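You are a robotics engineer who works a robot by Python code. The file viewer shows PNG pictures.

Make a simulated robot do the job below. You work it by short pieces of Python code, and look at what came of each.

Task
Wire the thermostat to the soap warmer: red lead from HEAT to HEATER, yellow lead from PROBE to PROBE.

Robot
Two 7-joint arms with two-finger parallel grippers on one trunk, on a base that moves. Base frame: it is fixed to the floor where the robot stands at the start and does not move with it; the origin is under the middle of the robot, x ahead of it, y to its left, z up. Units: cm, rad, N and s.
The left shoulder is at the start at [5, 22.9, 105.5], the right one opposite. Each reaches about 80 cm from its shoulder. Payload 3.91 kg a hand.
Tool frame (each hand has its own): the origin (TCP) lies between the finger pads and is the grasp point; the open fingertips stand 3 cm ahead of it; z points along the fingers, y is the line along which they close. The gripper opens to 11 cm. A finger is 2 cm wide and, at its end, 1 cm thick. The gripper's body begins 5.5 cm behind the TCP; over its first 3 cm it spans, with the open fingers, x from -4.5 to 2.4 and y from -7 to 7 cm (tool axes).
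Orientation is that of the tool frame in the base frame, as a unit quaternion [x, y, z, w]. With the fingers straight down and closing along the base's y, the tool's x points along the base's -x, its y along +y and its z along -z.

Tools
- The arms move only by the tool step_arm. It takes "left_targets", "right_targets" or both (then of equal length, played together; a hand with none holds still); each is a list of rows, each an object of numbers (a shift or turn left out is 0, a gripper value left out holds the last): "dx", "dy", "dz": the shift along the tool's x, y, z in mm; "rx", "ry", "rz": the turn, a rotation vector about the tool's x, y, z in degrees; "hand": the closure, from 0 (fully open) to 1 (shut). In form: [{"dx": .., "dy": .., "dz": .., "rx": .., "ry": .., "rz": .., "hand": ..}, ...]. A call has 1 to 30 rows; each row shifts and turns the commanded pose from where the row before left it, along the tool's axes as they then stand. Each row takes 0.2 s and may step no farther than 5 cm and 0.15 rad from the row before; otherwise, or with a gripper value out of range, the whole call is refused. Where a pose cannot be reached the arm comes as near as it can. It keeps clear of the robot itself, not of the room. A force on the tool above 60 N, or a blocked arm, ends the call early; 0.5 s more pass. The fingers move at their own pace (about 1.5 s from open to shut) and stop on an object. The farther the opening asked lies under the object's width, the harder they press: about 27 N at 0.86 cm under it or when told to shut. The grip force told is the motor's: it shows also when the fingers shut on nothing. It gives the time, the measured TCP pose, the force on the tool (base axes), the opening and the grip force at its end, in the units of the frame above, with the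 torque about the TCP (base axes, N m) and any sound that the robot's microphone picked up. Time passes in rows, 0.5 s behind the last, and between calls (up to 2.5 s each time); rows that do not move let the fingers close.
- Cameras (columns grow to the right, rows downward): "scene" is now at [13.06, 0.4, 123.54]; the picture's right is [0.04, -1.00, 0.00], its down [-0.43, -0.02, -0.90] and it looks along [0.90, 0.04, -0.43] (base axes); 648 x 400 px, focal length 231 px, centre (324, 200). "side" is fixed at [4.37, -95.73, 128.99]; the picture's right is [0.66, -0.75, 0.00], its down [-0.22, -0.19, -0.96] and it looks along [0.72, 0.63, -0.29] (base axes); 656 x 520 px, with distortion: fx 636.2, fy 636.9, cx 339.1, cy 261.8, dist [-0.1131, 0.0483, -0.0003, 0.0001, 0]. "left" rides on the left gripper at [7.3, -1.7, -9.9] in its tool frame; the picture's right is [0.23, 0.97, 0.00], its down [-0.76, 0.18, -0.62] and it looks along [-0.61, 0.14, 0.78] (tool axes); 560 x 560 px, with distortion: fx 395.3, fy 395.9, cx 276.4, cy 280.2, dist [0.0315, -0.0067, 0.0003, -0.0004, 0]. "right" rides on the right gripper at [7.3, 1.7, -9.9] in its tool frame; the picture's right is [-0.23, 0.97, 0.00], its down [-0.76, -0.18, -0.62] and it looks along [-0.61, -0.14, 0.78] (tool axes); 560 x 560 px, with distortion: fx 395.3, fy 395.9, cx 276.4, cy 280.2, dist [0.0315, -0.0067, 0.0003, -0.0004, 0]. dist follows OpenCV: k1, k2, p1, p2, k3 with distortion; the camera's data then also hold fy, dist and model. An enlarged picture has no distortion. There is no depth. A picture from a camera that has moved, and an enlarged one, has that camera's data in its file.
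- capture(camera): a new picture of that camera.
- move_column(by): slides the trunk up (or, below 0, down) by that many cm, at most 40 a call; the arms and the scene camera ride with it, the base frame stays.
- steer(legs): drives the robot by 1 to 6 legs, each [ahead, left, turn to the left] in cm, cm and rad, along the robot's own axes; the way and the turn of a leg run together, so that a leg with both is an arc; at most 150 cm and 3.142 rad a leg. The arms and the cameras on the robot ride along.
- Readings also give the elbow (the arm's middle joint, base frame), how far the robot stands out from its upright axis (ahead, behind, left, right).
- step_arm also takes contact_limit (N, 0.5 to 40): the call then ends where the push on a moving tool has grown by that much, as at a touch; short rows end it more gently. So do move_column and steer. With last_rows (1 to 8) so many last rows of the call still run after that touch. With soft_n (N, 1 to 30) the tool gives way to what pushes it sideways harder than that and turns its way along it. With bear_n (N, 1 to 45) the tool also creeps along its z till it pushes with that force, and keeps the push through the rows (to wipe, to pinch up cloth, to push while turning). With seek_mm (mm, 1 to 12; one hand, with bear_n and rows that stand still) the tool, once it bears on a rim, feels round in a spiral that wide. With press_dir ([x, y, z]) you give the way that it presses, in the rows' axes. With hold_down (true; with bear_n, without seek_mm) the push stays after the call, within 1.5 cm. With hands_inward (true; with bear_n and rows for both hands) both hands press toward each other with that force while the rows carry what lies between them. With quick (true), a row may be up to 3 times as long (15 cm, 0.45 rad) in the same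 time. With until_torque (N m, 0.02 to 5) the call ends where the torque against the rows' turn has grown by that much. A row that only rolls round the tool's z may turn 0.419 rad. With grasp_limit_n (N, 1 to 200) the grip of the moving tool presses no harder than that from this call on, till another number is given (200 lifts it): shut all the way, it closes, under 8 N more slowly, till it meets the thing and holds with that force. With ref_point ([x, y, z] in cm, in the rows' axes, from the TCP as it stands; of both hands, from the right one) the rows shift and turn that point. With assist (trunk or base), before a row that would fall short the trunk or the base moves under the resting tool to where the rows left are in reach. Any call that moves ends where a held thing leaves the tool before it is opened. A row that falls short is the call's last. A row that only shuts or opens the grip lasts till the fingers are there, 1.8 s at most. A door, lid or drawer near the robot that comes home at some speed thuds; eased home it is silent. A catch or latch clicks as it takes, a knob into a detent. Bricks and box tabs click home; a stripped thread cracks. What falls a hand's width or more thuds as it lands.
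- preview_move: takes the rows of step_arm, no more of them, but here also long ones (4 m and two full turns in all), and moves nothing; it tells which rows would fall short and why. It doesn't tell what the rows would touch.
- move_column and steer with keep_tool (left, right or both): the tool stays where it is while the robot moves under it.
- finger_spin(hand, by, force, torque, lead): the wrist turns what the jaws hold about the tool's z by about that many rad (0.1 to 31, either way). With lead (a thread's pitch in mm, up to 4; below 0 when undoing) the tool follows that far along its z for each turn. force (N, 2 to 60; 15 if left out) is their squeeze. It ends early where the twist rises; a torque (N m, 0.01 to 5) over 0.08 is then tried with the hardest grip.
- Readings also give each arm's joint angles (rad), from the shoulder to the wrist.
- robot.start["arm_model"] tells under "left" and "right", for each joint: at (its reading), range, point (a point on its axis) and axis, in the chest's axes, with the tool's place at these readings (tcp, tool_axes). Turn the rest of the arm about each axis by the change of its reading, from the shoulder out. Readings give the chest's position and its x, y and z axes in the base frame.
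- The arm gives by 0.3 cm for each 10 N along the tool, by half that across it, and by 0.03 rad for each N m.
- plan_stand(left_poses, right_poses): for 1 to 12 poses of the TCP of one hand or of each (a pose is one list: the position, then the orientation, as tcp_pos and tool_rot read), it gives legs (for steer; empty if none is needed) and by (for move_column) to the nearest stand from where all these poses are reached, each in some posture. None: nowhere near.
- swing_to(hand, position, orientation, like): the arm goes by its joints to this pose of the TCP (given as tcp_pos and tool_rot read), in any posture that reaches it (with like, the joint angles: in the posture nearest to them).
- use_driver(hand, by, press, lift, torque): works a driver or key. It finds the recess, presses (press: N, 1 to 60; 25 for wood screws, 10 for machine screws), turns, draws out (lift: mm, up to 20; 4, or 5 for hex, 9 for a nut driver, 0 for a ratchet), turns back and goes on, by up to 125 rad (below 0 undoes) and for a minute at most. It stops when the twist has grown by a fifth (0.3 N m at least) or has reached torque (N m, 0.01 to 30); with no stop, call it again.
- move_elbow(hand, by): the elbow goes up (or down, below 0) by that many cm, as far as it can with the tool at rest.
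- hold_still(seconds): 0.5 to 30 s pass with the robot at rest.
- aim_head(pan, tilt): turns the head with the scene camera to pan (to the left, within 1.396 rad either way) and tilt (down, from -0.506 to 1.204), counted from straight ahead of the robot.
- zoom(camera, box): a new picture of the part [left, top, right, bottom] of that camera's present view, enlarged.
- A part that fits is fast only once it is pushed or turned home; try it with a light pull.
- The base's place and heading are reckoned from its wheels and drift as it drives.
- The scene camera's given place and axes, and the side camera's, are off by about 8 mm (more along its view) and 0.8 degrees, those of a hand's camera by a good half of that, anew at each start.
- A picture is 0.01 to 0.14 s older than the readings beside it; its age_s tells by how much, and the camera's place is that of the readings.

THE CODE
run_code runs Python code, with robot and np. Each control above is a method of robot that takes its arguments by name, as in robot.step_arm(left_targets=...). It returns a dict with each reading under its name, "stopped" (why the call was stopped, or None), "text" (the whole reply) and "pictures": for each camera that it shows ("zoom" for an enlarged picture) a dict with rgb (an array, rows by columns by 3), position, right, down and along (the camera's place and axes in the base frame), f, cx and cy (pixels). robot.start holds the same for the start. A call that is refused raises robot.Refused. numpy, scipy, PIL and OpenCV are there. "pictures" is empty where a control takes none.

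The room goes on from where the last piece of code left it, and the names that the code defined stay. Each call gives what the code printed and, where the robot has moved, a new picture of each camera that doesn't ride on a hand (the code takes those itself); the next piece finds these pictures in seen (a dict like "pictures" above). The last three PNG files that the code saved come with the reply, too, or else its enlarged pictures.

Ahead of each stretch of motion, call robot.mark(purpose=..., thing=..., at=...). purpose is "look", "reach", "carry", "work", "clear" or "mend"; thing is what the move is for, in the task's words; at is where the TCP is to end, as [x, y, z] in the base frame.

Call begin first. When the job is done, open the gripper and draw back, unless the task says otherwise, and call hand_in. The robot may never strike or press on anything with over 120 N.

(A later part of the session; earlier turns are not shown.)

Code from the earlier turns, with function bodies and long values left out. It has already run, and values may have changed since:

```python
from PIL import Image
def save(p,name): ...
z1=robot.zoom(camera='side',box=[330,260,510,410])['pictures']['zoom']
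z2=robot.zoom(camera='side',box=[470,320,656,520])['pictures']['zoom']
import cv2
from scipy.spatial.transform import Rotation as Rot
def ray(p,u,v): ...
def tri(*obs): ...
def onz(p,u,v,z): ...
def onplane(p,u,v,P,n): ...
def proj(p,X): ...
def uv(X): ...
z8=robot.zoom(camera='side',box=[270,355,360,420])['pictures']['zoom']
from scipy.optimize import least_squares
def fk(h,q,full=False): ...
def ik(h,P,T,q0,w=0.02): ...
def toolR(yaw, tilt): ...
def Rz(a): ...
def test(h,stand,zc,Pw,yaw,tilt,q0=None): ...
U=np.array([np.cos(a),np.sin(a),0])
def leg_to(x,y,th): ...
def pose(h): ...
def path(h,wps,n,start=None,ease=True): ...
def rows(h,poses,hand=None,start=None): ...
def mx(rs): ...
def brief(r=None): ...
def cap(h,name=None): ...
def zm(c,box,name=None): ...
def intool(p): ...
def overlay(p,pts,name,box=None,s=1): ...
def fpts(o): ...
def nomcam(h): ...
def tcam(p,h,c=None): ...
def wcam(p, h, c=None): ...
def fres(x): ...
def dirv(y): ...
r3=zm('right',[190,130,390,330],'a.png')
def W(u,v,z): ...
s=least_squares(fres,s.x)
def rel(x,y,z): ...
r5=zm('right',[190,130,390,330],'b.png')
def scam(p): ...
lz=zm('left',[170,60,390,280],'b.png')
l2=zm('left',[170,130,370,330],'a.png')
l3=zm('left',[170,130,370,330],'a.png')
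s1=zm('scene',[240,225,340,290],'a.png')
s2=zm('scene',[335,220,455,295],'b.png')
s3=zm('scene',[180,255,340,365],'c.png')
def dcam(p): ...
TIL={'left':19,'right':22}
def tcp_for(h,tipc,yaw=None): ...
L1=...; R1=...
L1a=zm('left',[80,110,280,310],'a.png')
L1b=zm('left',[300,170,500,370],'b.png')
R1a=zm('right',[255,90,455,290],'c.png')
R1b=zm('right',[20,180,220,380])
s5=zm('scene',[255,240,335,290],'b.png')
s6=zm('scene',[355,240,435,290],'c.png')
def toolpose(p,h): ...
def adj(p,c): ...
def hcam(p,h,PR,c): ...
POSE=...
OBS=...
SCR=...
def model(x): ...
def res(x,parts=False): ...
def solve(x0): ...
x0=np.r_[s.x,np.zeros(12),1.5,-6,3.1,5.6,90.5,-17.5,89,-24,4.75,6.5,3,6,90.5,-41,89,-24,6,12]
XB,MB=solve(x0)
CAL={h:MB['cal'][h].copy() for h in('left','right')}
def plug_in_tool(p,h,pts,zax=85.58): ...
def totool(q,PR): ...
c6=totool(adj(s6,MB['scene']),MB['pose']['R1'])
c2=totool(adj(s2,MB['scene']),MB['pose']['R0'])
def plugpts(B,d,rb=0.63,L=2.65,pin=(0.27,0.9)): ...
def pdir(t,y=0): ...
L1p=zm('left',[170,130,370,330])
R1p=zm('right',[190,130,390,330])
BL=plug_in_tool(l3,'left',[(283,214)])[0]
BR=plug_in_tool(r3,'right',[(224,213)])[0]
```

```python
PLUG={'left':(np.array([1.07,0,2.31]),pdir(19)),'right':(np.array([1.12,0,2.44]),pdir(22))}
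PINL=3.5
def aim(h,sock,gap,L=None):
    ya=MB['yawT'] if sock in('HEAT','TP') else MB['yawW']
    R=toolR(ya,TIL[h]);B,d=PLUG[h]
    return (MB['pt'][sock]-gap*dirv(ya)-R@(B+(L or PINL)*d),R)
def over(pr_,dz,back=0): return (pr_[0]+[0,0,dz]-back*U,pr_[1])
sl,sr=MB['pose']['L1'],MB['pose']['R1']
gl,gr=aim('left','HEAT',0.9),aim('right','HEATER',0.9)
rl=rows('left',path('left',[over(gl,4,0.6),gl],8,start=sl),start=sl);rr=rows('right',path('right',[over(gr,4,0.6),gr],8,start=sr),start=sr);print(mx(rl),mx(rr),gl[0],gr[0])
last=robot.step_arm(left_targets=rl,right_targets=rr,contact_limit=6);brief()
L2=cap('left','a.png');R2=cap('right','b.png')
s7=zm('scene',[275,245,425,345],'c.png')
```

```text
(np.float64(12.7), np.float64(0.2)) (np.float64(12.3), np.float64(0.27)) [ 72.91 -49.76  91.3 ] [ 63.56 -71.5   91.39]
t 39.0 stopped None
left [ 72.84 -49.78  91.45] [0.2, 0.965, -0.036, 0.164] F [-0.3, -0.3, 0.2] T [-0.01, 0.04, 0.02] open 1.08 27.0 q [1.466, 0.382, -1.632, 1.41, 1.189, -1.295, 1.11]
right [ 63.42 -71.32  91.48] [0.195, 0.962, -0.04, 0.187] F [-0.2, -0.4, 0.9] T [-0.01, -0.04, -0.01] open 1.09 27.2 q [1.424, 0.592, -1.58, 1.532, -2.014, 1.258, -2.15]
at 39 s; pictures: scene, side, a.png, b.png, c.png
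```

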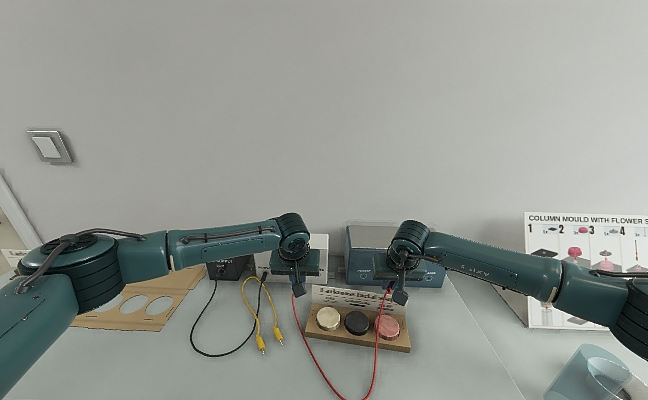

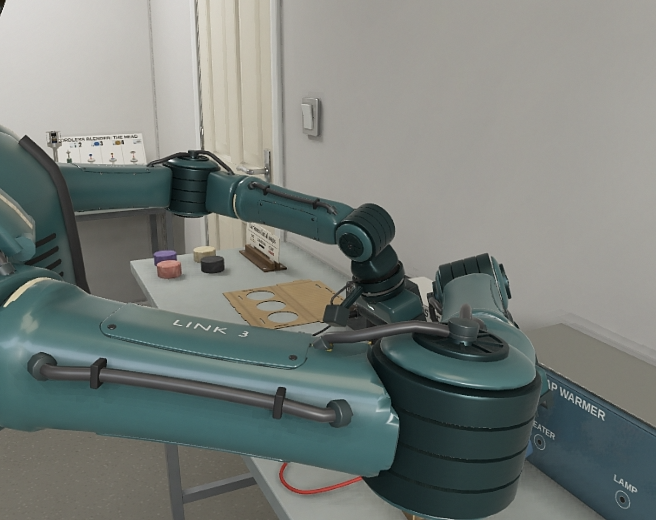

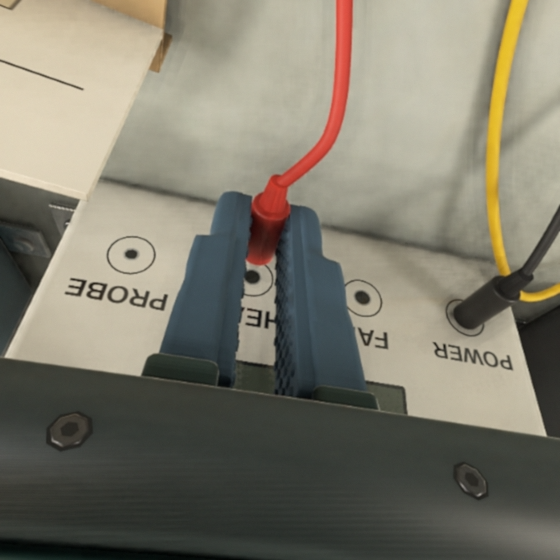

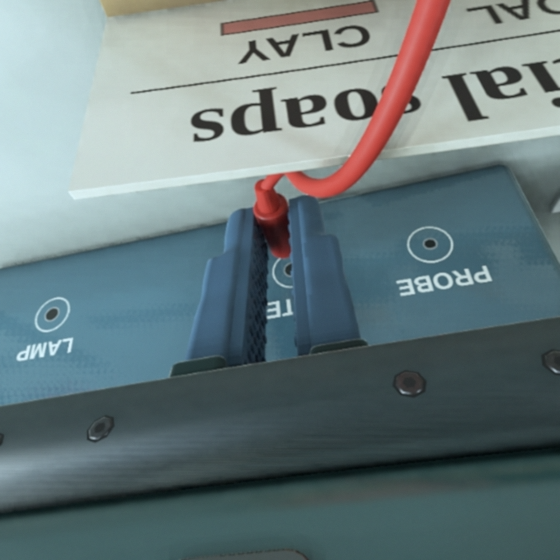

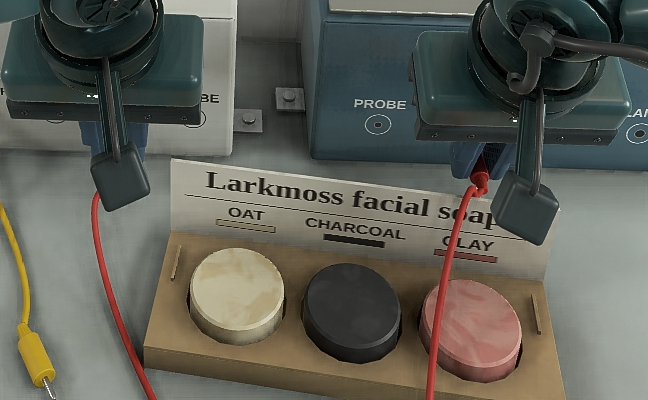

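```python
from scipy import ndimage as ndi
def find_sock(h,key,full,name,half=50):
    c=proj(hcam(full,h,POSE[key],CAL[h]),MB['pt'][name])
    p=zm(h,[max(0,min(560-2*half,c[0]-half)),c[1]-half,max(0,min(560-2*half,c[0]-half))+2*half,c[1]+half])
    c=proj(hcam(p,h,POSE[key],CAL[h]),MB['pt'][name])
    g=ndi.gaussian_filter(p['rgb'].astype(float).max(2),1.5)
    yy,xx=np.mgrid[:g.shape[0],:g.shape[1]];m=np.hypot(xx-c[0],yy-c[1])<75
    lo=g[m].min();md=np.median(g[m]);lab,n=ndi.label((g<lo+0.5*(md-lo))&m)
    best=max(range(1,n+1),key=lambda i:ndi.distance_transform_edt(lab==i).max())
    cy,cx=ndi.center_of_mass(lab==best);print(name,'pred',c,'found',round(cx,1),round(cy,1),'area',(lab==best).sum())
    im=p['rgb'].copy();cv2.circle(im,(int(round(cx)),int(round(cy))),3,(255,255,0),-1)
    return (h,key,p,name,cx,cy),im
def add_view(h,key,full,names):
    POSE[key]=toolpose(full,h);ims=[]
    for n in names:
        o,im=find_sock(h,key,full,n);OBS.append(o);ims.append(im)
    return ims
def report(h,key,sock,L=None):
    P,R=MB['pose'][key];B,d=PLUG[h];tip=P+R@(B+(L or PINL)*d);e=MB['pt'][sock]-tip;dw=R@d
    print(h,'socket - pin tip (u,v,z)',uv(e),'pin yaw',round(np.degrees(np.arctan2(dw[1],dw[0])),2),'pitch',round(np.degrees(np.arcsin(dw[2])),2))
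ims=add_view('left','L2',L2,['TP','FAN'])+add_view('right','R2',R2,['WP','LAMP'])
Image.fromarray(np.hstack([i[140:420,140:420] for i in ims])).save('a.png')
XB,MB=solve(XB);CAL={h:MB['cal'][h].copy() for h in('left','right')}
print(res(XB,True)[0][-8:],res(XB,True)[3][13:])
report('left','L2','HEAT');report('right','R2','HEATER')
Lz=zm('left',[205,215,305,315]);Rz_=zm('right',[235,215,335,315])
def axpts(h): B,d=PLUG[h];return [B+s_*d for s_ in (3.5,3.8,4.1,4.4,4.7)]
def showaim(p,h,key,sock,name,pts=None):
    P,R=MB['pose'][key];overlay(tcam(p,h),(pts or axpts(h))+[R.T@(MB['pt'][sock]-P)],name)
showaim(Lz,'left','L2','HEAT','b.png');showaim(Rz_,'right','R2','HEATER','c.png')
```

```text
TP pred [280.41 277.62] found 280.0 285.8 area 3075
FAN pred [278.54 281.97] found 282.1 288.7 area 4823
WP pred [279.34 281.53] found 297.7 278.1 area 2268
LAMP pred [275.52 281.81] found 276.8 285.5 area 3160
HEAT [ 90.63 -17.33  88.84]
TP [ 90.61 -22.11  88.84]
HEATER [ 90.61 -40.93  88.8 ]
WP [ 90.63 -34.92  88.8 ]
yaw -23.175186634163275 -23.143954772115748 sig [0.09 0.05 0.12 0.19] [0.11 0.06 0.13 0.19]
cal [-0.355, 0.523, 0.962, 0.005, -0.0, -0.004, 0.24, 0.025, -0.212, -0.002, 0.001, 0.005, 0.954, 0.101, 2.981]
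scene [-0.028, -0.447, -0.76, 0.007, 0.007, -0.021] side [0.362, -0.152, -0.452, 0.003, 0.011, -0.001] scr [ 2.35 -6.45  2.51  4.6 ] [4.79 6.37 3.64 6.17] [ 6.01 11.98]
[ 0.01 -0.09 -0.02  0.06 -0.1   0.1   0.06 -0.08] [-0.08 -0.1  -0.01  0.41  0.19  0.28 -0.06  0.97  0.57 -0.11 -0.22  0.11  0.03  0.1  -0.12 -0.05 -0.01 -0.01 -0.2  -0.05 -0.31  0.25 -0.03 -0.2
  0.36 -0.91 -0.19  0.35 -0.19 -0.24]
left socket - pin tip (u,v,z) [ 0.82  0.07 -0.08] pin yaw -23.42 pitch 0.31
right socket - pin tip (u,v,z) [ 0.96 -0.06 -0.  ] pin yaw -23.06 pitch 0.04
at 39 s; pictures: a.png, b.png, c.png
```

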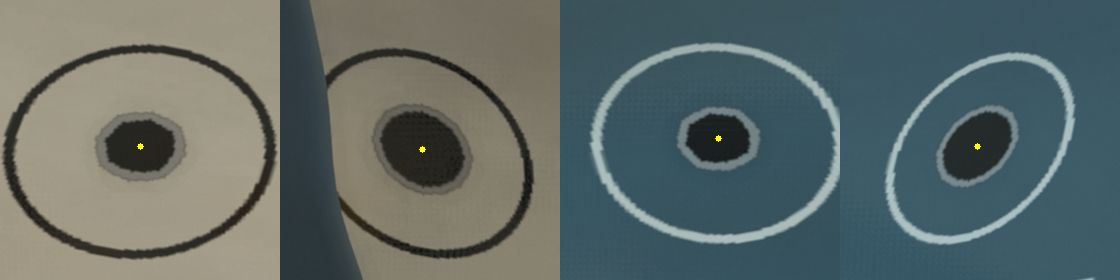

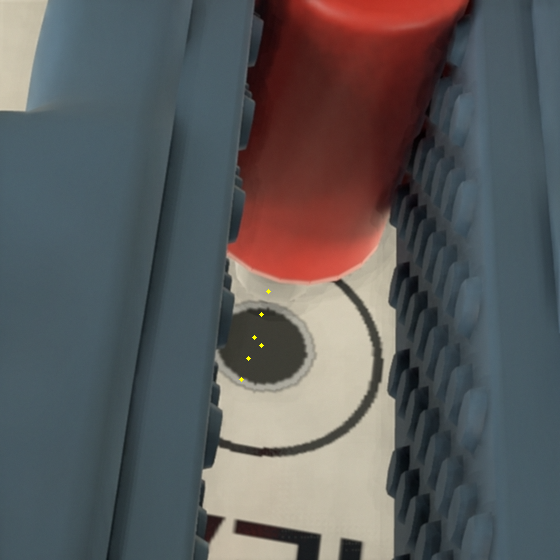

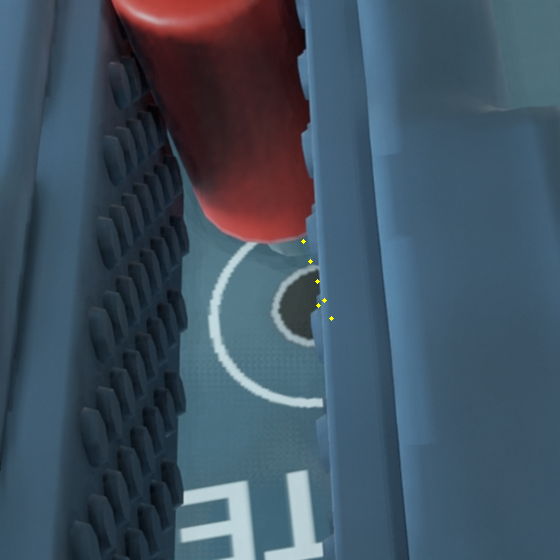

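```python
def push_rows(h,key,sock,gaps,L=None):
    st=MB['pose'][key];ps=[aim(h,sock,g,L) for g in gaps];return rows(h,ps,start=st)
robot.mark(purpose='work',thing='red lead into HEAT',at=[float(x) for x in aim('left','HEAT',-0.95)[0]])
rs=push_rows('left','L2','HEAT',[0.55,0.25,0.05,-0.1,-0.25,-0.4,-0.55,-0.7,-0.85,-1.0,-1.1])
last=robot.step_arm(left_targets=rs,contact_limit=10);brief()
def state(h,sock,L=None):
    P,R=pose(h);B,d=PLUG[h];print(h,'socket - tip',uv(MB['pt'][sock]-(P+R@(B+(L or PINL)*d))),'F uvz',uv(np.array(last[h+'_ft_force'])))
state('left','HEAT')
L3=cap('left');Lz=zm('left',[170,130,370,330],'a.png')
```

```text
t 41.8 stopped stopped in row 11 (left hand): the force on the tool changed by as much as was asked; the commanded pose now lies on the row's line, as far along as the tool got
left [ 74.33 -50.31  91.37] [0.195, 0.967, -0.034, 0.16] F [-3.0, 2.6, 2.1] T [0.05, 0.03, 0.0] open 1.08 26.9 q [1.461, 0.349, -1.618, 1.319, 1.206, -1.29, 1.058]
right [ 63.33 -71.34  91.52] [0.196, 0.962, -0.041, 0.185] F [-0.4, 0.3, -0.1] T [0.02, -0.01, -0.03] open 1.09 26.9 q [1.424, 0.592, -1.578, 1.534, -2.014, 1.26, -2.149]
left socket - tip [-0.68 -0.06  0.02] F uvz [-3.78  1.22  2.1 ]
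at 42 s; pictures: scene, side, a.png
```

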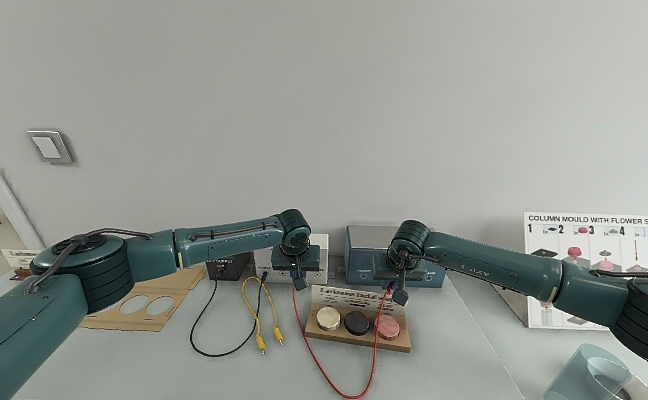

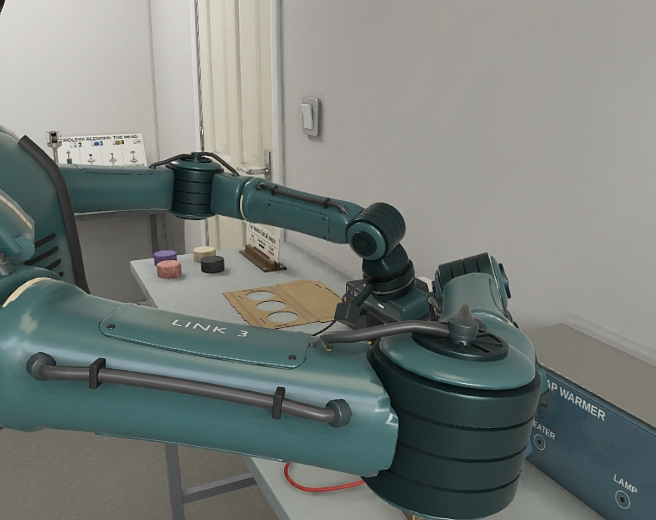

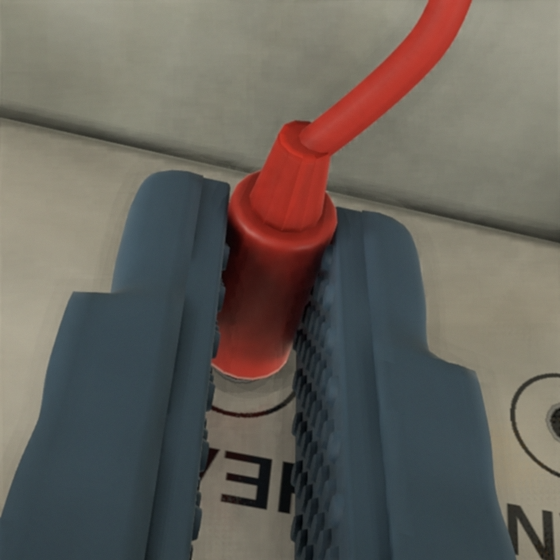

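```python
print(last['text'][-330:]);print([k for k in last.keys()])
ims=add_view('left','L3',L3,['TP','FAN'])
XB,MB=solve(XB);CAL={h:MB['cal'][h].copy() for h in('left','right')}
report('left','L3','HEAT')
Lz=zm('left',[215,225,295,305]);B,d=PLUG['left'];up=np.array([-np.sin(np.radians(19)),0,-np.cos(np.radians(19))])
overlay(tcam(Lz,'left'),[B+s_*d+0.63*up for s_ in(2.3,2.4,2.5,2.6,2.7)],'a.png')
sz=zm('scene',[255,250,319,300],'b.png')
# plug length from the earlier picture on the bench
wl=hcam(lz,'left',toolpose(lz,'left'),CAL['left'])
Xp=np.array([onz(wl,u,v,85.58) for u,v in [(239,341),(274,171),(286,108)]]);dd=(Xp[0]-Xp[2]);dd/=np.linalg.norm(dd)
overlay(wl,[Xp[1]+s_*dd+[0,0,0.63] for s_ in(0,2.3,2.4,2.5,2.6)]+[Xp[1]+s_*dd for s_ in(3.3,3.4,3.5,3.6)],'c.png',[170,80,350,380],3)
```

```text
, 37.9, 44.7]
chest position: [17.15, -33.54, 116.06]
chest axes: [[0.912, -0.4101, 0.0005], [0.4101, 0.912, 0.0], [-0.0005, 0.0002, 1.0]]
head pan, tilt: [0.04, 0.447]
stopped in row 11 (left hand): the force on the tool changed by as much as was asked; the commanded pose now lies on the row's line, as far along as the tool got
['stopped', 'text', 'time_s', 'left_tcp_pos', 'left_tool_rot', 'left_ft_force', 'left_wrist_torque', 'left_opening', 'left_grip_force', 'left_joint angles', 'left_elbow', 'right_tcp_pos', 'right_tool_rot', 'right_ft_force', 'right_wrist_torque', 'right_opening', 'right_grip_force', 'right_joint angles', 'right_elbow', "left joints allow a turn about the tool's z of", 'trunk travel left (down, up)', 'robot x, y, heading', 'stands out', 'chest position', 'chest axes', 'head pan, tilt', 'stopped in row 11 (left hand)', 'pictures']
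TP pred [279.61 279.52] found 274.1 286.6 area 3539
FAN pred [283.2  282.16] found 277.3 286.9 area 5210
HEAT [ 90.64 -17.34  88.85]
TP [ 90.62 -22.12  88.85]
HEATER [ 90.62 -40.93  88.81]
WP [ 90.63 -34.92  88.81]
yaw -23.167081549522628 -23.149607834733615 sig [0.08 0.04 0.11 0.18] [0.11 0.06 0.12 0.19]
cal [-0.352, 0.524, 0.965, 0.005, -0.001, -0.004, 0.243, 0.025, -0.208, -0.002, 0.001, 0.005, 0.954, 0.1, 2.981]
scene [-0.028, -0.432, -0.75, 0.007, 0.007, -0.021] side [0.358, -0.135, -0.441, 0.003, 0.011, -0.001] scr [ 2.35 -6.45  2.51  4.6 ] [4.78 6.37 3.63 6.16] [ 6.01 11.98]
left socket - pin tip (u,v,z) [-0.63 -0.01  0.03] pin yaw -22.88 pitch -0.22
at 42 s; pictures: a.png, b.png, c.png
```

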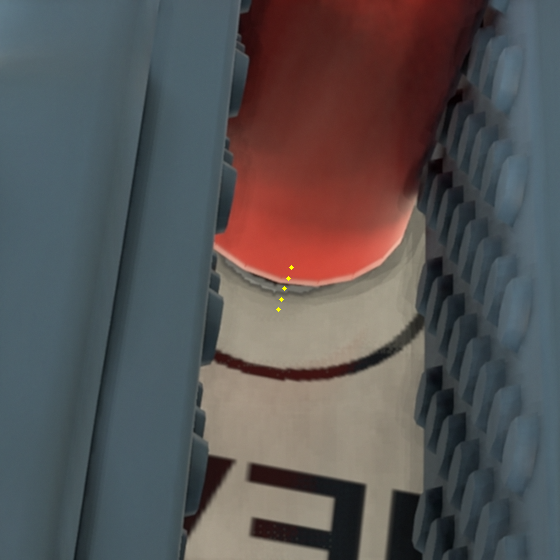

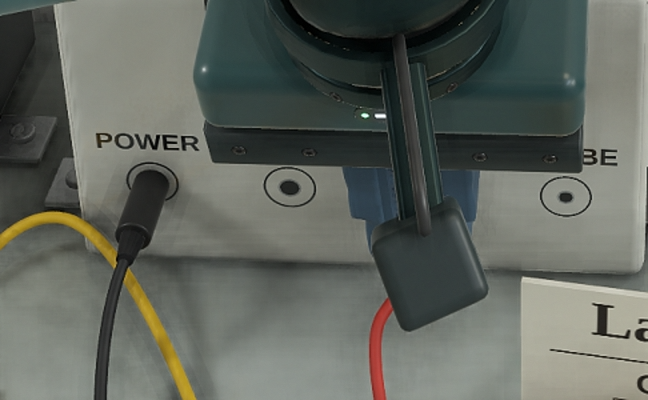

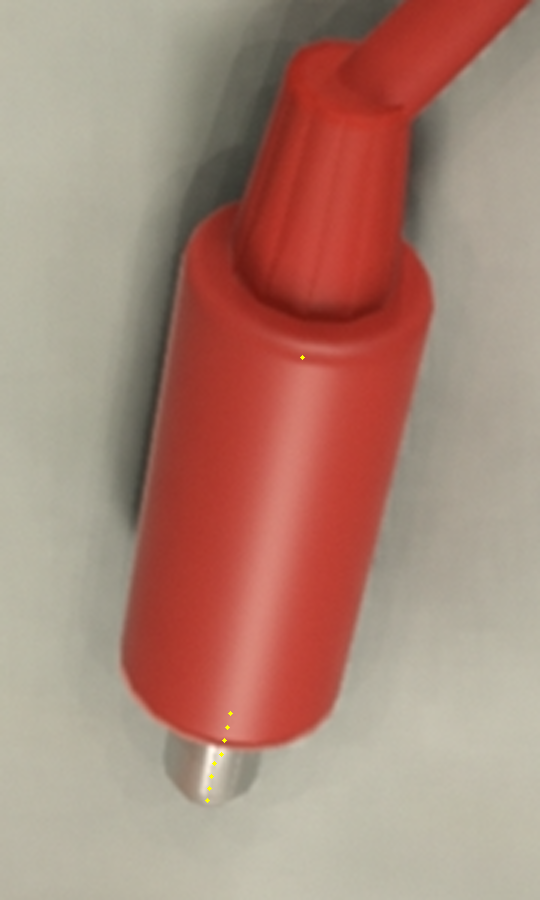

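```python
def along(h,mm,n):
    d=PLUG[h][1];return [dict(dx=float(d[0]*mm),dy=0.,dz=float(d[2]*mm)) for _ in range(n)]
last=robot.step_arm(left_targets=along('left',1.0,9),contact_limit=20);brief();print(last['text'][-250:])
state('left','HEAT')
L4=cap('left');Lz=zm('left',[170,130,370,330],'a.png')
```

```text
t 44.0 stopped None
left [ 74.74 -50.65  91.36] [0.196, 0.968, -0.033, 0.155] F [-10.1, 4.4, 0.9] T [0.08, 0.25, -0.01] open 1.08 27.4 q [1.459, 0.335, -1.611, 1.281, 1.222, -1.292, 1.025]
right [ 63.32 -71.32  91.53] [0.195, 0.962, -0.041, 0.188] F [-0.2, -0.6, 0.4] T [-0.02, 0.03, 0.01] open 1.09 26.8 q [1.424, 0.592, -1.578, 1.532, -2.014, 1.258, -2.15]
2.2]
robot x, y, heading: [17.61, -33.41, -0.417]
stands out: [62.0, 29.5, 37.5, 44.7]
chest position: [17.04, -33.49, 116.09]
chest axes: [[0.9121, -0.41, 0.0011], [0.41, 0.9121, 0.0], [-0.001, 0.0005, 1.0]]
head pan, tilt: [0.04, 0.447]
heard: snap
left socket - tip [-1.16  0.09  0.07] F uvz [-11.02   0.1    0.9 ]
at 44 s; pictures: scene, side, a.png
```

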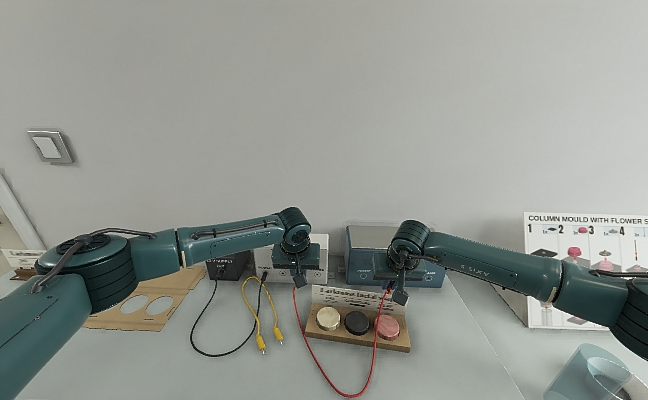

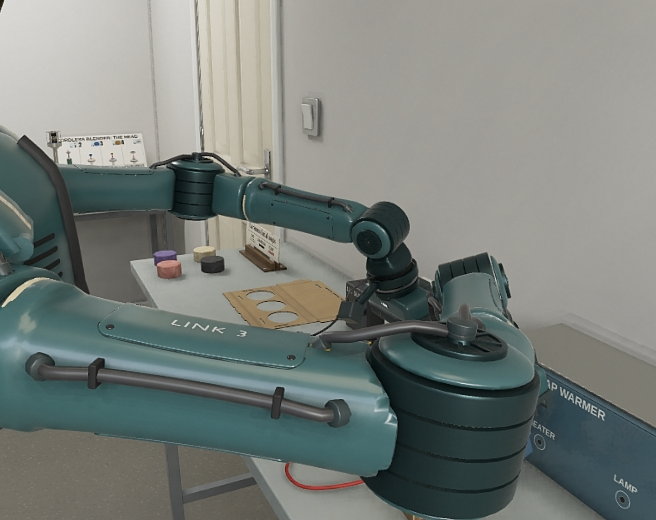

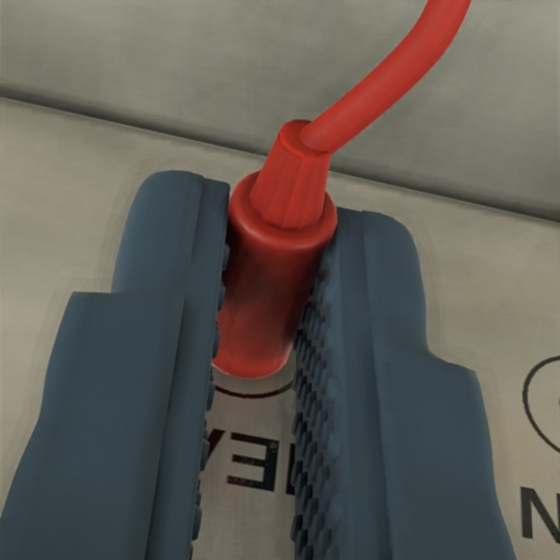

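```python
last=robot.step_arm(left_targets=along('left',-1.6,3)+[{},{}]);state('left','HEAT');print(last['text'][-60:])
R3=cap('right');ims=add_view('right','R3',R3,['WP','LAMP']);XB,MB=solve(XB);report('right','R3','HEATER')
```

```text
left socket - tip [-1.16  0.08  0.06] F uvz [-0.09 -2.1  -0.7 ]
 0.0002], [0.0, -0.0002, 1.0]]
head pan, tilt: [0.04, 0.447]
WP pred [279.27 281.15] found 283.6 273.7 area 2269
LAMP pred [276.87 279.76] found 274.5 277.0 area 3155
HEAT [ 90.62 -17.33  88.85]
TP [ 90.61 -22.12  88.85]
HEATER [ 90.59 -40.92  88.81]
WP [ 90.61 -34.91  88.81]
yaw -23.177671475512366 -23.157997751817913 sig [0.08 0.04 0.11 0.18] [0.1  0.05 0.12 0.18]
cal [-0.355, 0.524, 0.964, 0.005, -0.0, -0.004, 0.238, 0.024, -0.208, -0.002, 0.001, 0.005, 0.954, 0.1, 2.983]
scene [-0.029, -0.446, -0.738, 0.007, 0.007, -0.02] side [0.307, -0.146, -0.409, 0.003, 0.012, -0.0] scr [ 2.35 -6.45  2.51  4.59] [4.78 6.37 3.63 6.16] [ 6.01 11.98]
right socket - pin tip (u,v,z) [ 0.94 -0.04 -0.02] pin yaw -23.11 pitch -0.02
at 45 s; pictures: scene, side, 111_zoom.png, 112_zoom.png
```

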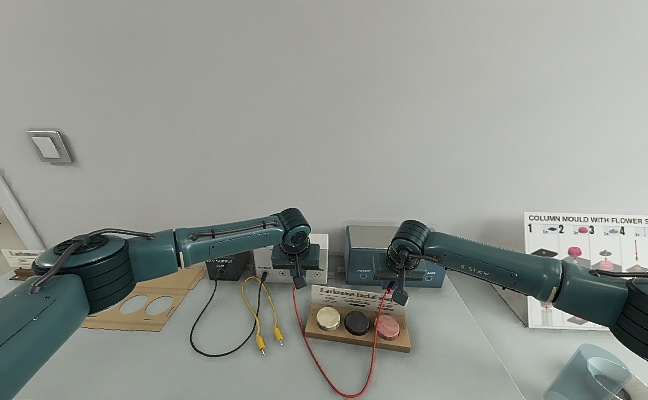

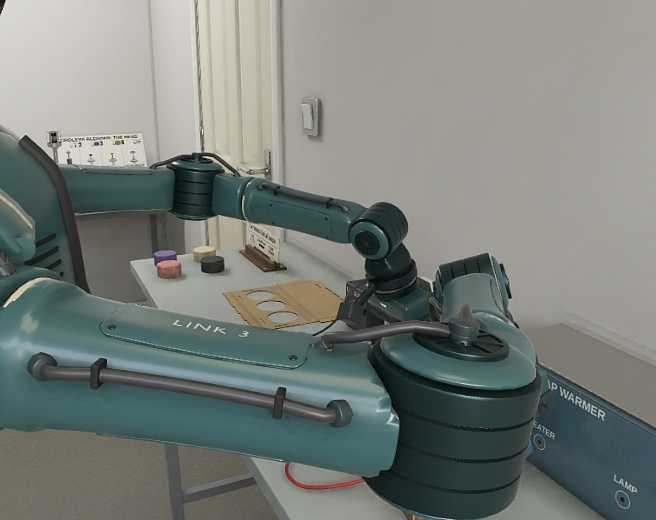

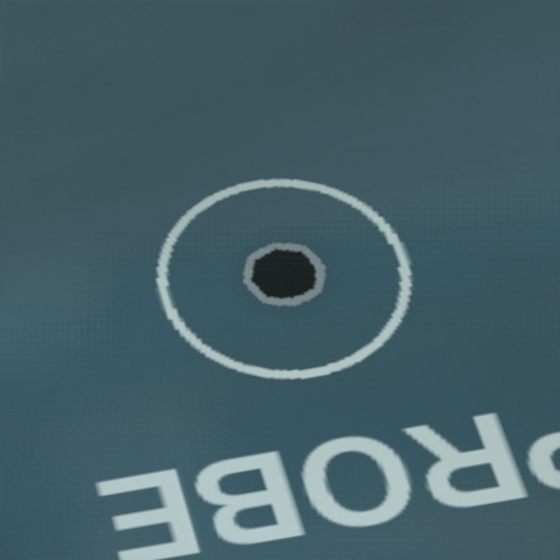

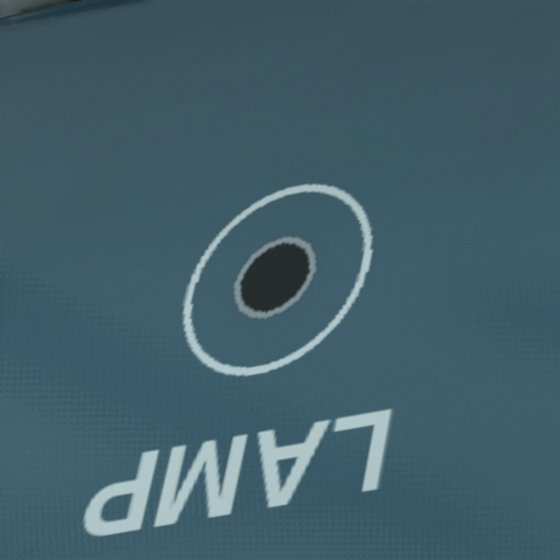

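```python
last=robot.step_arm(left_targets=along('left',-1.3,1)+[{},{}]);state('left','HEAT');print(last['text'][-60:])
robot.mark(purpose='work',thing='red lead into HEATER',at=[float(x) for x in aim('right','HEATER',-1.1)[0]])
rs=push_rows('right','R3','HEATER',[0.6,0.3,0.1,-0.05,-0.2,-0.35,-0.5,-0.65,-0.8,-0.95,-1.1,-1.22,-1.34,-1.45])
last=robot.step_arm(right_targets=rs,contact_limit=20);brief();print(last['text'][-60:])
state('right','HEATER');state('left','HEAT')
Rz_=zm('right',[190,130,390,330],'a.png');Lz=zm('left',[170,130,370,330],'b.png')
```

```text
left socket - tip [-1.17  0.09  0.05] F uvz [ 1.58 -1.17  1.5 ]
 0.0001], [0.0, -0.0002, 1.0]]
head pan, tilt: [0.04, 0.447]
t 49.0 stopped None
left [ 74.69 -50.63  91.32] [0.196, 0.966, -0.035, 0.163] F [2.8, -3.8, 0.2] T [-0.05, -0.07, -0.04] open 1.08 26.9 q [1.456, 0.344, -1.614, 1.304, 1.201, -1.283, 1.047]
right [ 65.32 -72.15  91.48] [0.196, 0.963, -0.041, 0.182] F [-10.4, 3.7, 1.2] T [0.07, 0.24, -0.08] open 1.09 27.5 q [1.426, 0.539, -1.571, 1.412, -1.981, 1.248, -2.222]
008, 0.0001, 1.0]]
head pan, tilt: [0.04, 0.447]
heard: snap
right socket - tip [-1.08 -0.    0.04] F uvz [-11.02  -0.66   1.2 ]
left socket - tip [-1.16  0.09  0.06] F uvz [ 4.06 -2.4   0.2 ]
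at 49 s; pictures: scene, side, a.png, b.png
```

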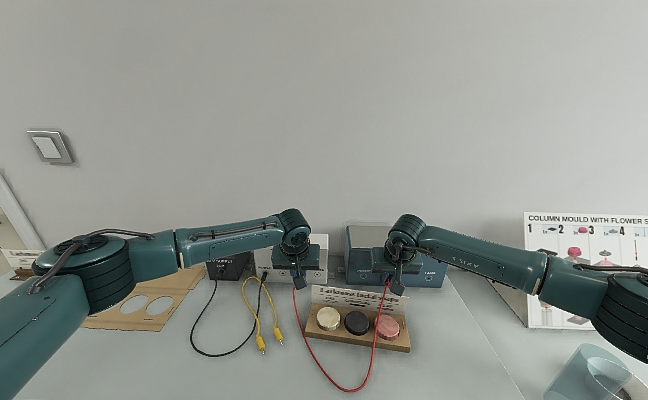

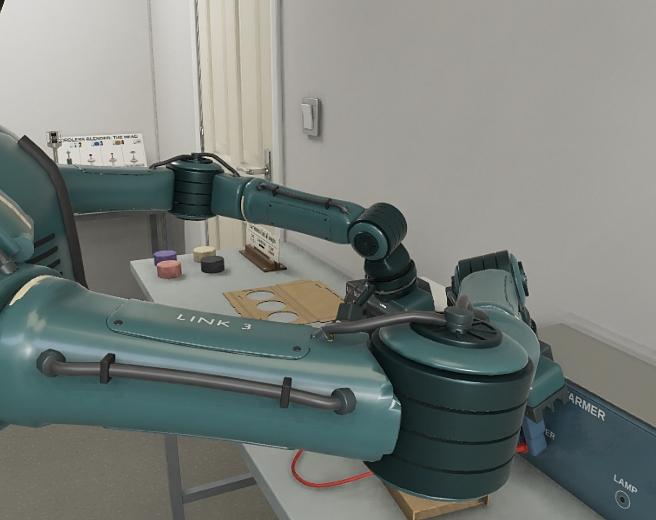

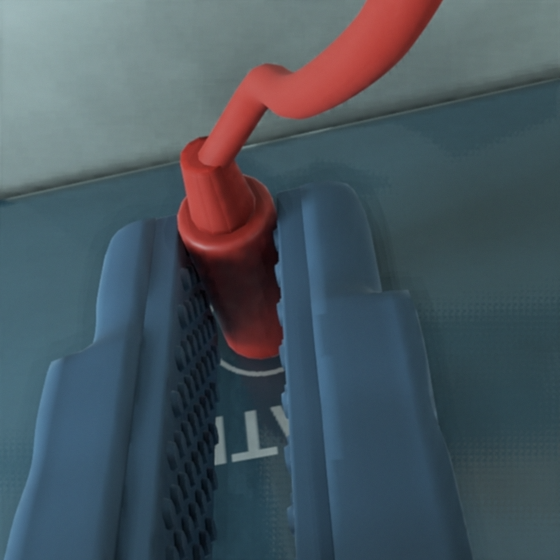

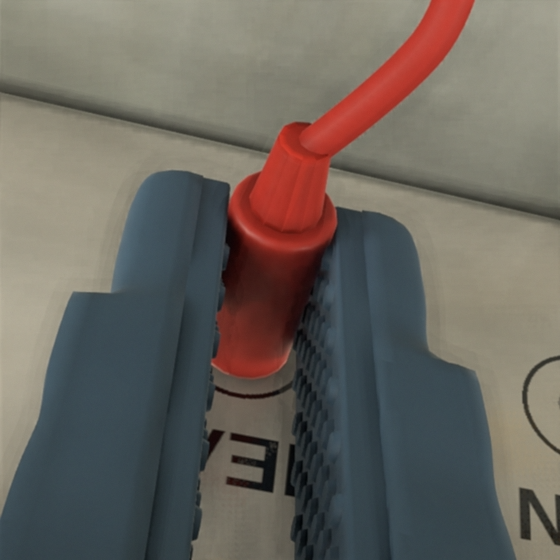

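```python
rr=along('right',-1.8,3)+[{},{}]
rl=[dict(hand=0.76)]*5
last=robot.step_arm(left_targets=rl,right_targets=rr);brief();print(last['text'][-60:]);state('right','HEATER')
s8=zm('scene',[175,265,335,365],'a.png')
c3=adj(s3,MB['scene'])
def poly(c,pts,z): 
    X=np.array([uv(onz(c,u,v,z)) for u,v in pts]);return X,np.linalg.norm(np.diff(X,axis=0),axis=1).sum()
print(poly(c3,[(341,361),(333,340),(321,299),(317,287)],85.6))
print(poly(c3,[(406,326),(397,307),(384,268),(379,258)],85.6))
print(poly(c3,[(317,287),(318,250),(303,215),(280,178),(263,135),(267,100),(298,78),(325,95),(345,130),(368,185),(381,230),(379,258)],85.2))
print(poly(c3,[(320,190),(312,240),(295,285),(255,330),(200,362),(140,365),(85,340),(73,300),(95,240),(130,190)],85.15))
```

```text
t 50.9 stopped None
left [ 74.72 -50.53  91.25] [0.195, 0.966, -0.035, 0.164] F [-0.3, -1.0, 0.2] T [0.01, 0.02, 0.01] open 2.6 0.1 q [1.456, 0.347, -1.614, 1.307, 1.197, -1.281, 1.049]
right [ 65.29 -72.15  91.44] [0.196, 0.962, -0.04, 0.187] F [2.0, -1.4, 0.0] T [-0.01, -0.06, 0.0] open 1.09 26.5 q [1.424, 0.55, -1.573, 1.433, -1.997, 1.239, -2.208]
 0.0], [0.0003, -0.0001, 1.0]]
head pan, tilt: [0.04, 0.447]
right socket - tip [-1.08 -0.    0.05] F uvz [ 2.39 -0.51  0.  ]
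(array([[ 70.74, -12.29,  85.6 ],
       [ 71.89, -11.53,  85.6 ],
       [ 74.31, -10.17,  85.6 ],
       [ 75.05,  -9.72,  85.6 ]]), np.float64(5.018331221938522))
(array([[ 72.85, -15.58,  85.6 ],
       [ 73.97, -14.83,  85.6 ],
       [ 76.44, -13.54,  85.6 ],
       [ 77.11, -13.08,  85.6 ]]), np.float64(4.940814091040249))
(array([[ 75.32,  -9.6 ,  85.2 ],
       [ 77.81,  -8.97,  85.2 ],
       [ 80.33,  -7.26,  85.2 ],
       [ 83.21,  -4.79,  85.2 ],
       [ 86.95,  -2.33,  85.2 ],
       [ 90.38,  -1.48,  85.2 ],
       [ 92.82,  -3.17,  85.2 ],
       [ 91.1 ,  -5.82,  85.2 ],
       [ 87.67,  -8.26,  85.2 ],
       [ 82.87, -11.06,  85.2 ],
       [ 79.4 , -12.7 ,  85.2 ],
       [ 77.4 , -13.  ,  85.2 ]]), np.float64(39.17476346575339))
(array([[82.37, -7.84, 85.15],
       [78.54, -8.37, 85.15],
       [75.44, -8.2 , 85.15],
       [72.59, -6.71, 85.15],
       [70.68, -4.24, 85.15],
       [70.4 , -0.95, 85.15],
       [71.68,  2.85, 85.15],
       [74.01,  4.82, 85.15],
       [78.02,  5.57, 85.15],
       [81.86,  5.15, 85.15]]), np.float64(31.626893201489484))
at 51 s; pictures: scene, side, a.png
```

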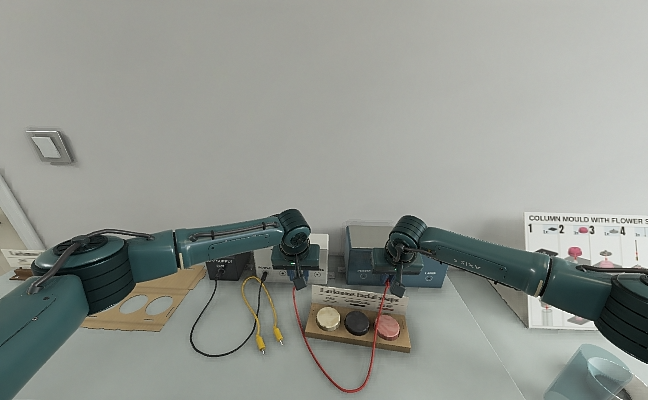

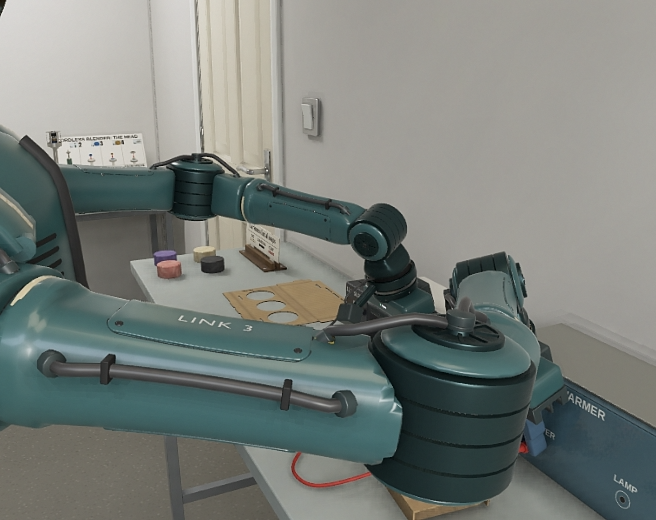

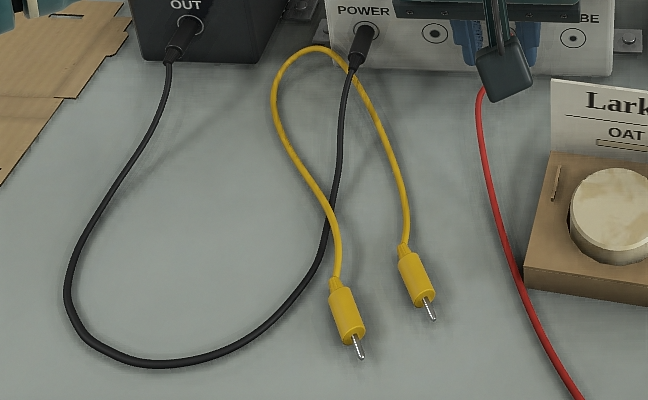

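```python
def chest():
    return np.array(last['chest position'],float),np.array(last['chest axes'],float).T
def ikw(h,pr_,q0=None):
    C,A=chest();q,e=ik(h,A.T@(pr_[0]-C),A.T@pr_[1],np.array(last[h+'_joint angles']) if q0 is None else q0)
    return q,round(e,2),uv(C+A@fk(h,q,True)[2][3])
def tpose(u,v,z,yaw_rel,tilt):
    R=toolR(-23.17+yaw_rel,tilt);return (W(u,v,z)-2.95*R[:,2],R)
print('TP',ikw('left',tpose(89.3,-22.1,88.5,0,19)))
print('WP',ikw('left',tpose(89.3,-34.9,88.5,0,19)))
print('WP up',ikw('left',tpose(84,-34.9,100,0,19)))
q=np.array(last['left_joint angles'])
for t_ in [(80,-14,98,-50,19),(75,-12,96,-100,19),(73,-10.8,85.3,-152,19),(76,-5,98,-152,19),(80,10,106,-152,19),(80,22,108,-152,19),(80,22,108,-120,19),(80,15,118,-100,19)]:
    q,e,el=ikw('left',tpose(*t_),q);print(t_,q,e,el)
s9=zm('scene',[245,315,309,360],'a.png')
```

```text
TP (array([ 1.46,  0.2 , -1.61,  1.2 ,  1.2 , -1.3 ,  1.08]), np.float64(0.0), array([ 64.94,   2.36, 112.48]))
WP (array([ 1.44, -0.25, -1.6 ,  0.68,  1.21, -1.29,  1.01]), np.float64(0.01), array([ 63.38, -11.58, 112.28]))
WP up (array([ 1.65, -0.11, -1.52,  1.08,  1.31, -1.53,  1.21]), np.float64(0.0), array([ 64.66,  -7.49, 118.48]))
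(80, -14, 98, -50, 19) [ 1.55  0.71 -1.45  1.77  1.5  -1.35  0.21] 0.0 [ 59.52  16.81 115.66]
(75, -12, 96, -100, 19) [ 1.44  0.78 -1.38  1.75  1.73 -1.45 -0.77] 0.0 [ 57.95  18.64 113.5 ]
(73, -10.8, 85.3, -152, 19) [ 1.3   0.64 -1.5   1.54  1.69 -1.53 -1.75] 0.0 [ 59.77  15.12 109.3 ]
(76, -5, 98, -152, 19) [ 1.51  0.72 -1.4   1.46  1.83 -1.8  -1.85] 0.0 [ 59.22  17.18 114.98]
(80, 10, 106, -152, 19) [ 1.77  0.79 -1.57  1.03  1.86 -2.01 -2.32] 0.0 [ 57.41  18.9  120.71]
(80, 22, 108, -152, 19) [ 1.96  0.72 -2.09  0.55  2.04 -2.01 -2.84] 0.01 [ 57.65  17.36 124.49]
(80, 22, 108, -120, 19) [ 2.02  0.85 -2.09  0.68  2.15 -1.9  -2.24] 0.0 [ 54.89  20.32 124.59]
(80, 15, 118, -100, 19) [ 2.24  0.82 -2.07  0.86  2.24 -1.92 -1.65] 0.0 [ 52.86  19.84 129.2 ]
at 51 s; pictures: a.png
```

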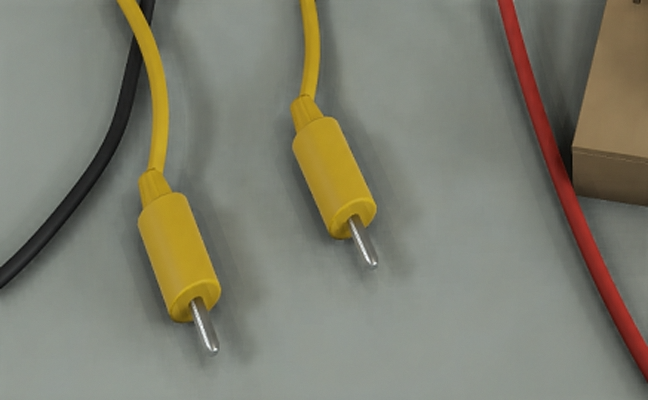

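```python
c9=adj(s9,MB['scene']);d8=adj(z8,MB['side'])
for n,o in dict(tip1=[(c9,215,353),(d8,114,326)],front1=[(c9,195,301),(d8,154,297)],rear1=[(c9,152,175),(d8,253,222)],tip2=[(c9,374,266),(d8,284,378)],front2=[(c9,354,219),(d8,323,350)],rear2=[(c9,303,101),(d8,422,272)]).items():
    X,e=tri(*o);print(n,uv(X),e,uv(onz(o[0][0],o[0][1],o[0][2],85.6)))
tp=onz(c9,215,353,85.6);fr=onz(c9,195,301,85.6);re=onz(c9,152,175,85.6);dd=tp-re;yaw1=np.degrees(np.arctan2(dd[1],dd[0]));print(yaw1,yaw1+23.17)
tip1=fr-1.55*dirv(yaw1);tip1[2]=85.25;R1y=toolR(yaw1,19);T1=tip1-2.95*R1y[:,2]
PL,RL=pose('left');PR,RR=pose('right')
ya=yaw1+23.17 if yaw1<0 else yaw1+23.17-360
psl=path('left',[(PL+[0,0,4]-0.6*U,RL),tpose(83,-15.5,98,-25,19),tpose(77,-12.5,97,-85,19),(T1+[0,0,4.5],R1y)],28,ease=False)
psr=[pose('right')]*4+path('right',[(PR+[0,0,5]-0.5*U,RR),tpose(83,-46,102,0,22),tpose(77,-55,106,0,22)],12);psr+=[psr[-1]]*(28-len(psr))
rl=rows('left',psl,hand=0.74);rr=rows('right',psr,hand=0.76);print(mx(rl),mx(rr))
t=robot.preview_move(left_targets=rl,right_targets=rr)['text'];print(t)
if 'every row' in t:
    robot.mark(purpose='reach',thing='yellow lead, first plug',at=[float(x) for x in T1])
    last=robot.step_arm(left_targets=rl,right_targets=rr);brief();print(last['text'][-60:])
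    Y1=cap('left','a.png');Y1z=zm('left',[170,50,390,270],'b.png');s10=zm('scene',[270,235,430,335],'c.png')
```

```text
tip1 [ 70.63 -12.33  85.7 ] [0.03, 0.03] [ 70.72 -12.3   85.6 ]
front1 [ 71.79 -11.56  85.68] [0.04, 0.04] [ 71.89 -11.53  85.6 ]
rear1 [74.72 -9.72 85.8 ] [0.07, 0.07] [74.95 -9.66 85.6 ]
tip2 [ 72.76 -15.61  85.7 ] [0.03, 0.03] [ 72.86 -15.59  85.6 ]
front2 [ 73.89 -14.91  85.68] [0.05, 0.05] [ 74.   -14.89  85.6 ]
rear2 [ 76.91 -13.01  85.73] [0.06, 0.06] [ 77.08 -12.98  85.6 ]
-170.89691059266045 -147.72691059266043
(np.float64(26.6), np.float64(5.62)) (np.float64(30.6), np.float64(0.06))
every row is in reach
t 56.9 stopped None
left [ 64.01 -38.21  92.61] [0.983, 0.078, -0.166, 0.01] F [-0.8, 1.3, -0.3] T [-0.02, -0.02, -0.02] open 2.89 0.1 q [1.379, 0.679, -1.468, 1.595, 1.754, -1.59, -1.651]
right [ 48.12 -80.33 108.62] [0.198, 0.962, -0.036, 0.185] F [-0.5, -0.3, 0.3] T [0.02, 0.01, 0.0] open 2.59 0.1 q [1.695, 1.138, -1.377, 1.948, -1.677, 1.566, -2.358]
0001], [0.0001, -0.0001, 1.0]]
head pan, tilt: [0.04, 0.447]
at 57 s; pictures: scene, side, a.png, b.png, c.png
```

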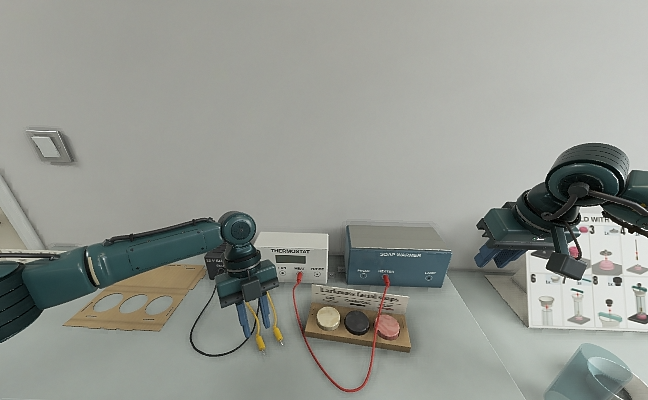

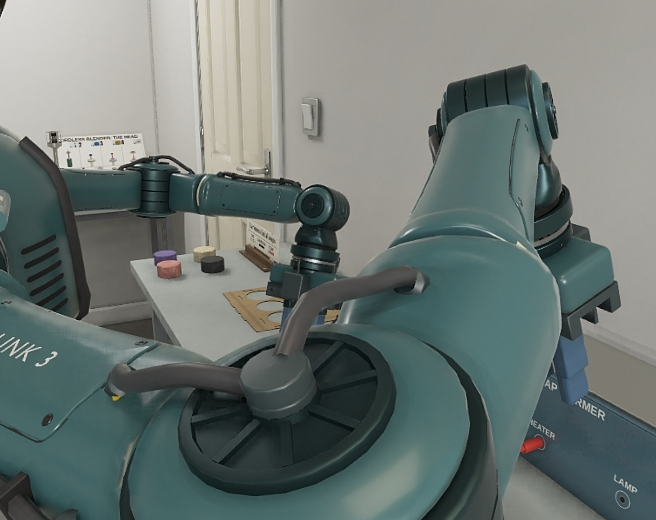

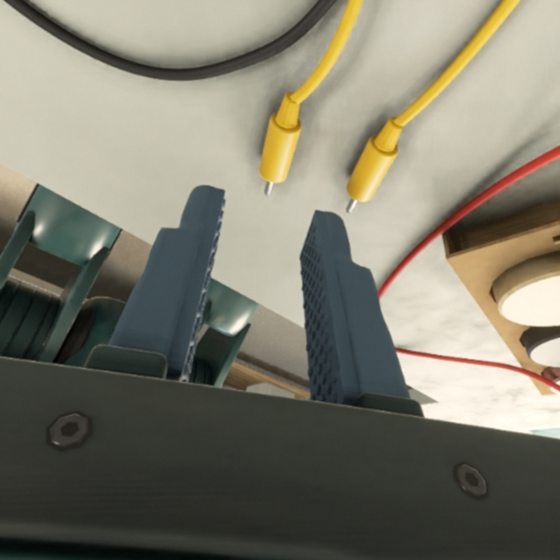

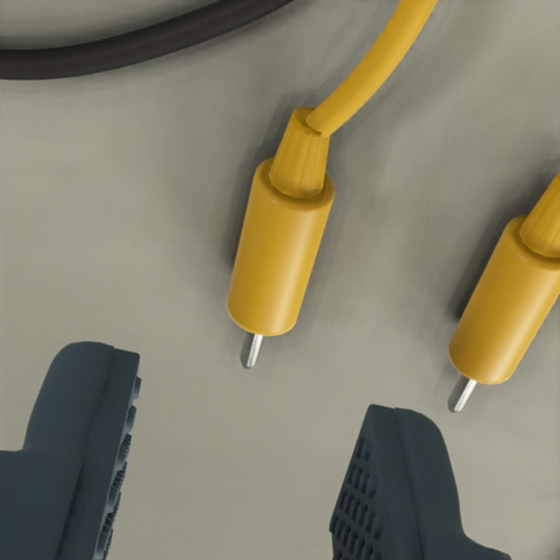

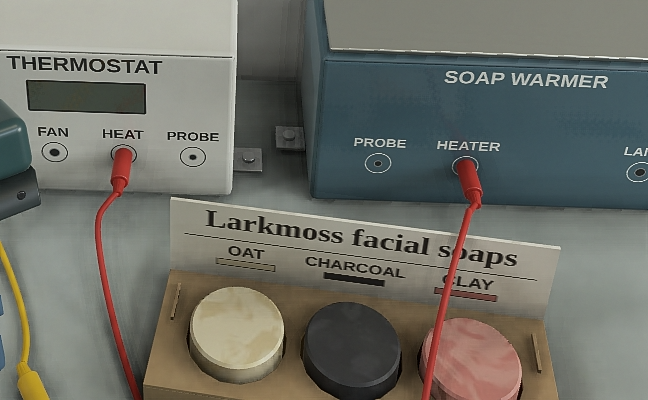

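```python
PR_=toolpose(Y1z,'left');wl=hcam(Y1z,'left',PR_,CAL['left'])
tp,e1=tri((wl,249,365),(c9,215,353));re,e2=tri((wl,311,121),(c9,152,175));print(uv(tp),e1,uv(re),e2)
X=np.array([onz(wl,u,v,85.66) for u,v in [(249,365),(296,182),(311,121)]]);print([uv(x) for x in X],np.linalg.norm(np.diff(X,axis=0),axis=1))
dd=X[0]-X[2];yaw1=np.degrees(np.arctan2(dd[1],dd[0]));print(yaw1+23.17)
R1y=toolR(yaw1,19);tip1=X[1]+1.12*dirv(yaw1);tip1[2]=85.05;T1=tip1-2.95*R1y[:,2];print(T1)
ps=path('left',[(T1+[0,0,1.0],R1y)],4,start=PR_)+[(T1+[0,0,z],R1y) for z in (0.7,0.5,0.35,0.2,0.1,0.0,-0.1)]
last=robot.step_arm(left_targets=rows('left',ps,start=PR_),contact_limit=2.5);brief()
Y2=zm('left',[170,130,370,330],'a.png');s11=zm('scene',[235,305,299,360],'b.png')
```

```text
[ 70.73 -12.3   85.58] [0.0, 0.0] [74.9  -9.62 85.62] [0.05, 0.05]
[array([ 70.8 , -12.24,  85.66]), array([ 74.06, -10.11,  85.66]), array([74.9 , -9.55, 85.66])] [3.9  1.01]
-146.58215282739593
[ 64.07 -38.27  87.84]
t 60.2 stopped stopped in row 11 (left hand): the force on the tool changed by as much as was asked; the commanded pose now lies on the row's line, as far along as the tool got
left [ 64.12 -38.3   88.09] [0.983, 0.088, -0.161, 0.014] F [-0.1, 0.9, 0.8] T [0.0, 0.0, 0.02] open 2.89 0.0 q [1.314, 0.667, -1.513, 1.562, 1.696, -1.499, -1.67]
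right [ 48.11 -80.32 108.62] [0.198, 0.962, -0.036, 0.185] F [-0.2, -0.6, -0.8] T [0.0, 0.03, 0.04] open 2.59 0.0 q [1.693, 1.138, -1.377, 1.95, -1.679, 1.564, -2.358]
at 60 s; pictures: scene, side, a.png, b.png
```

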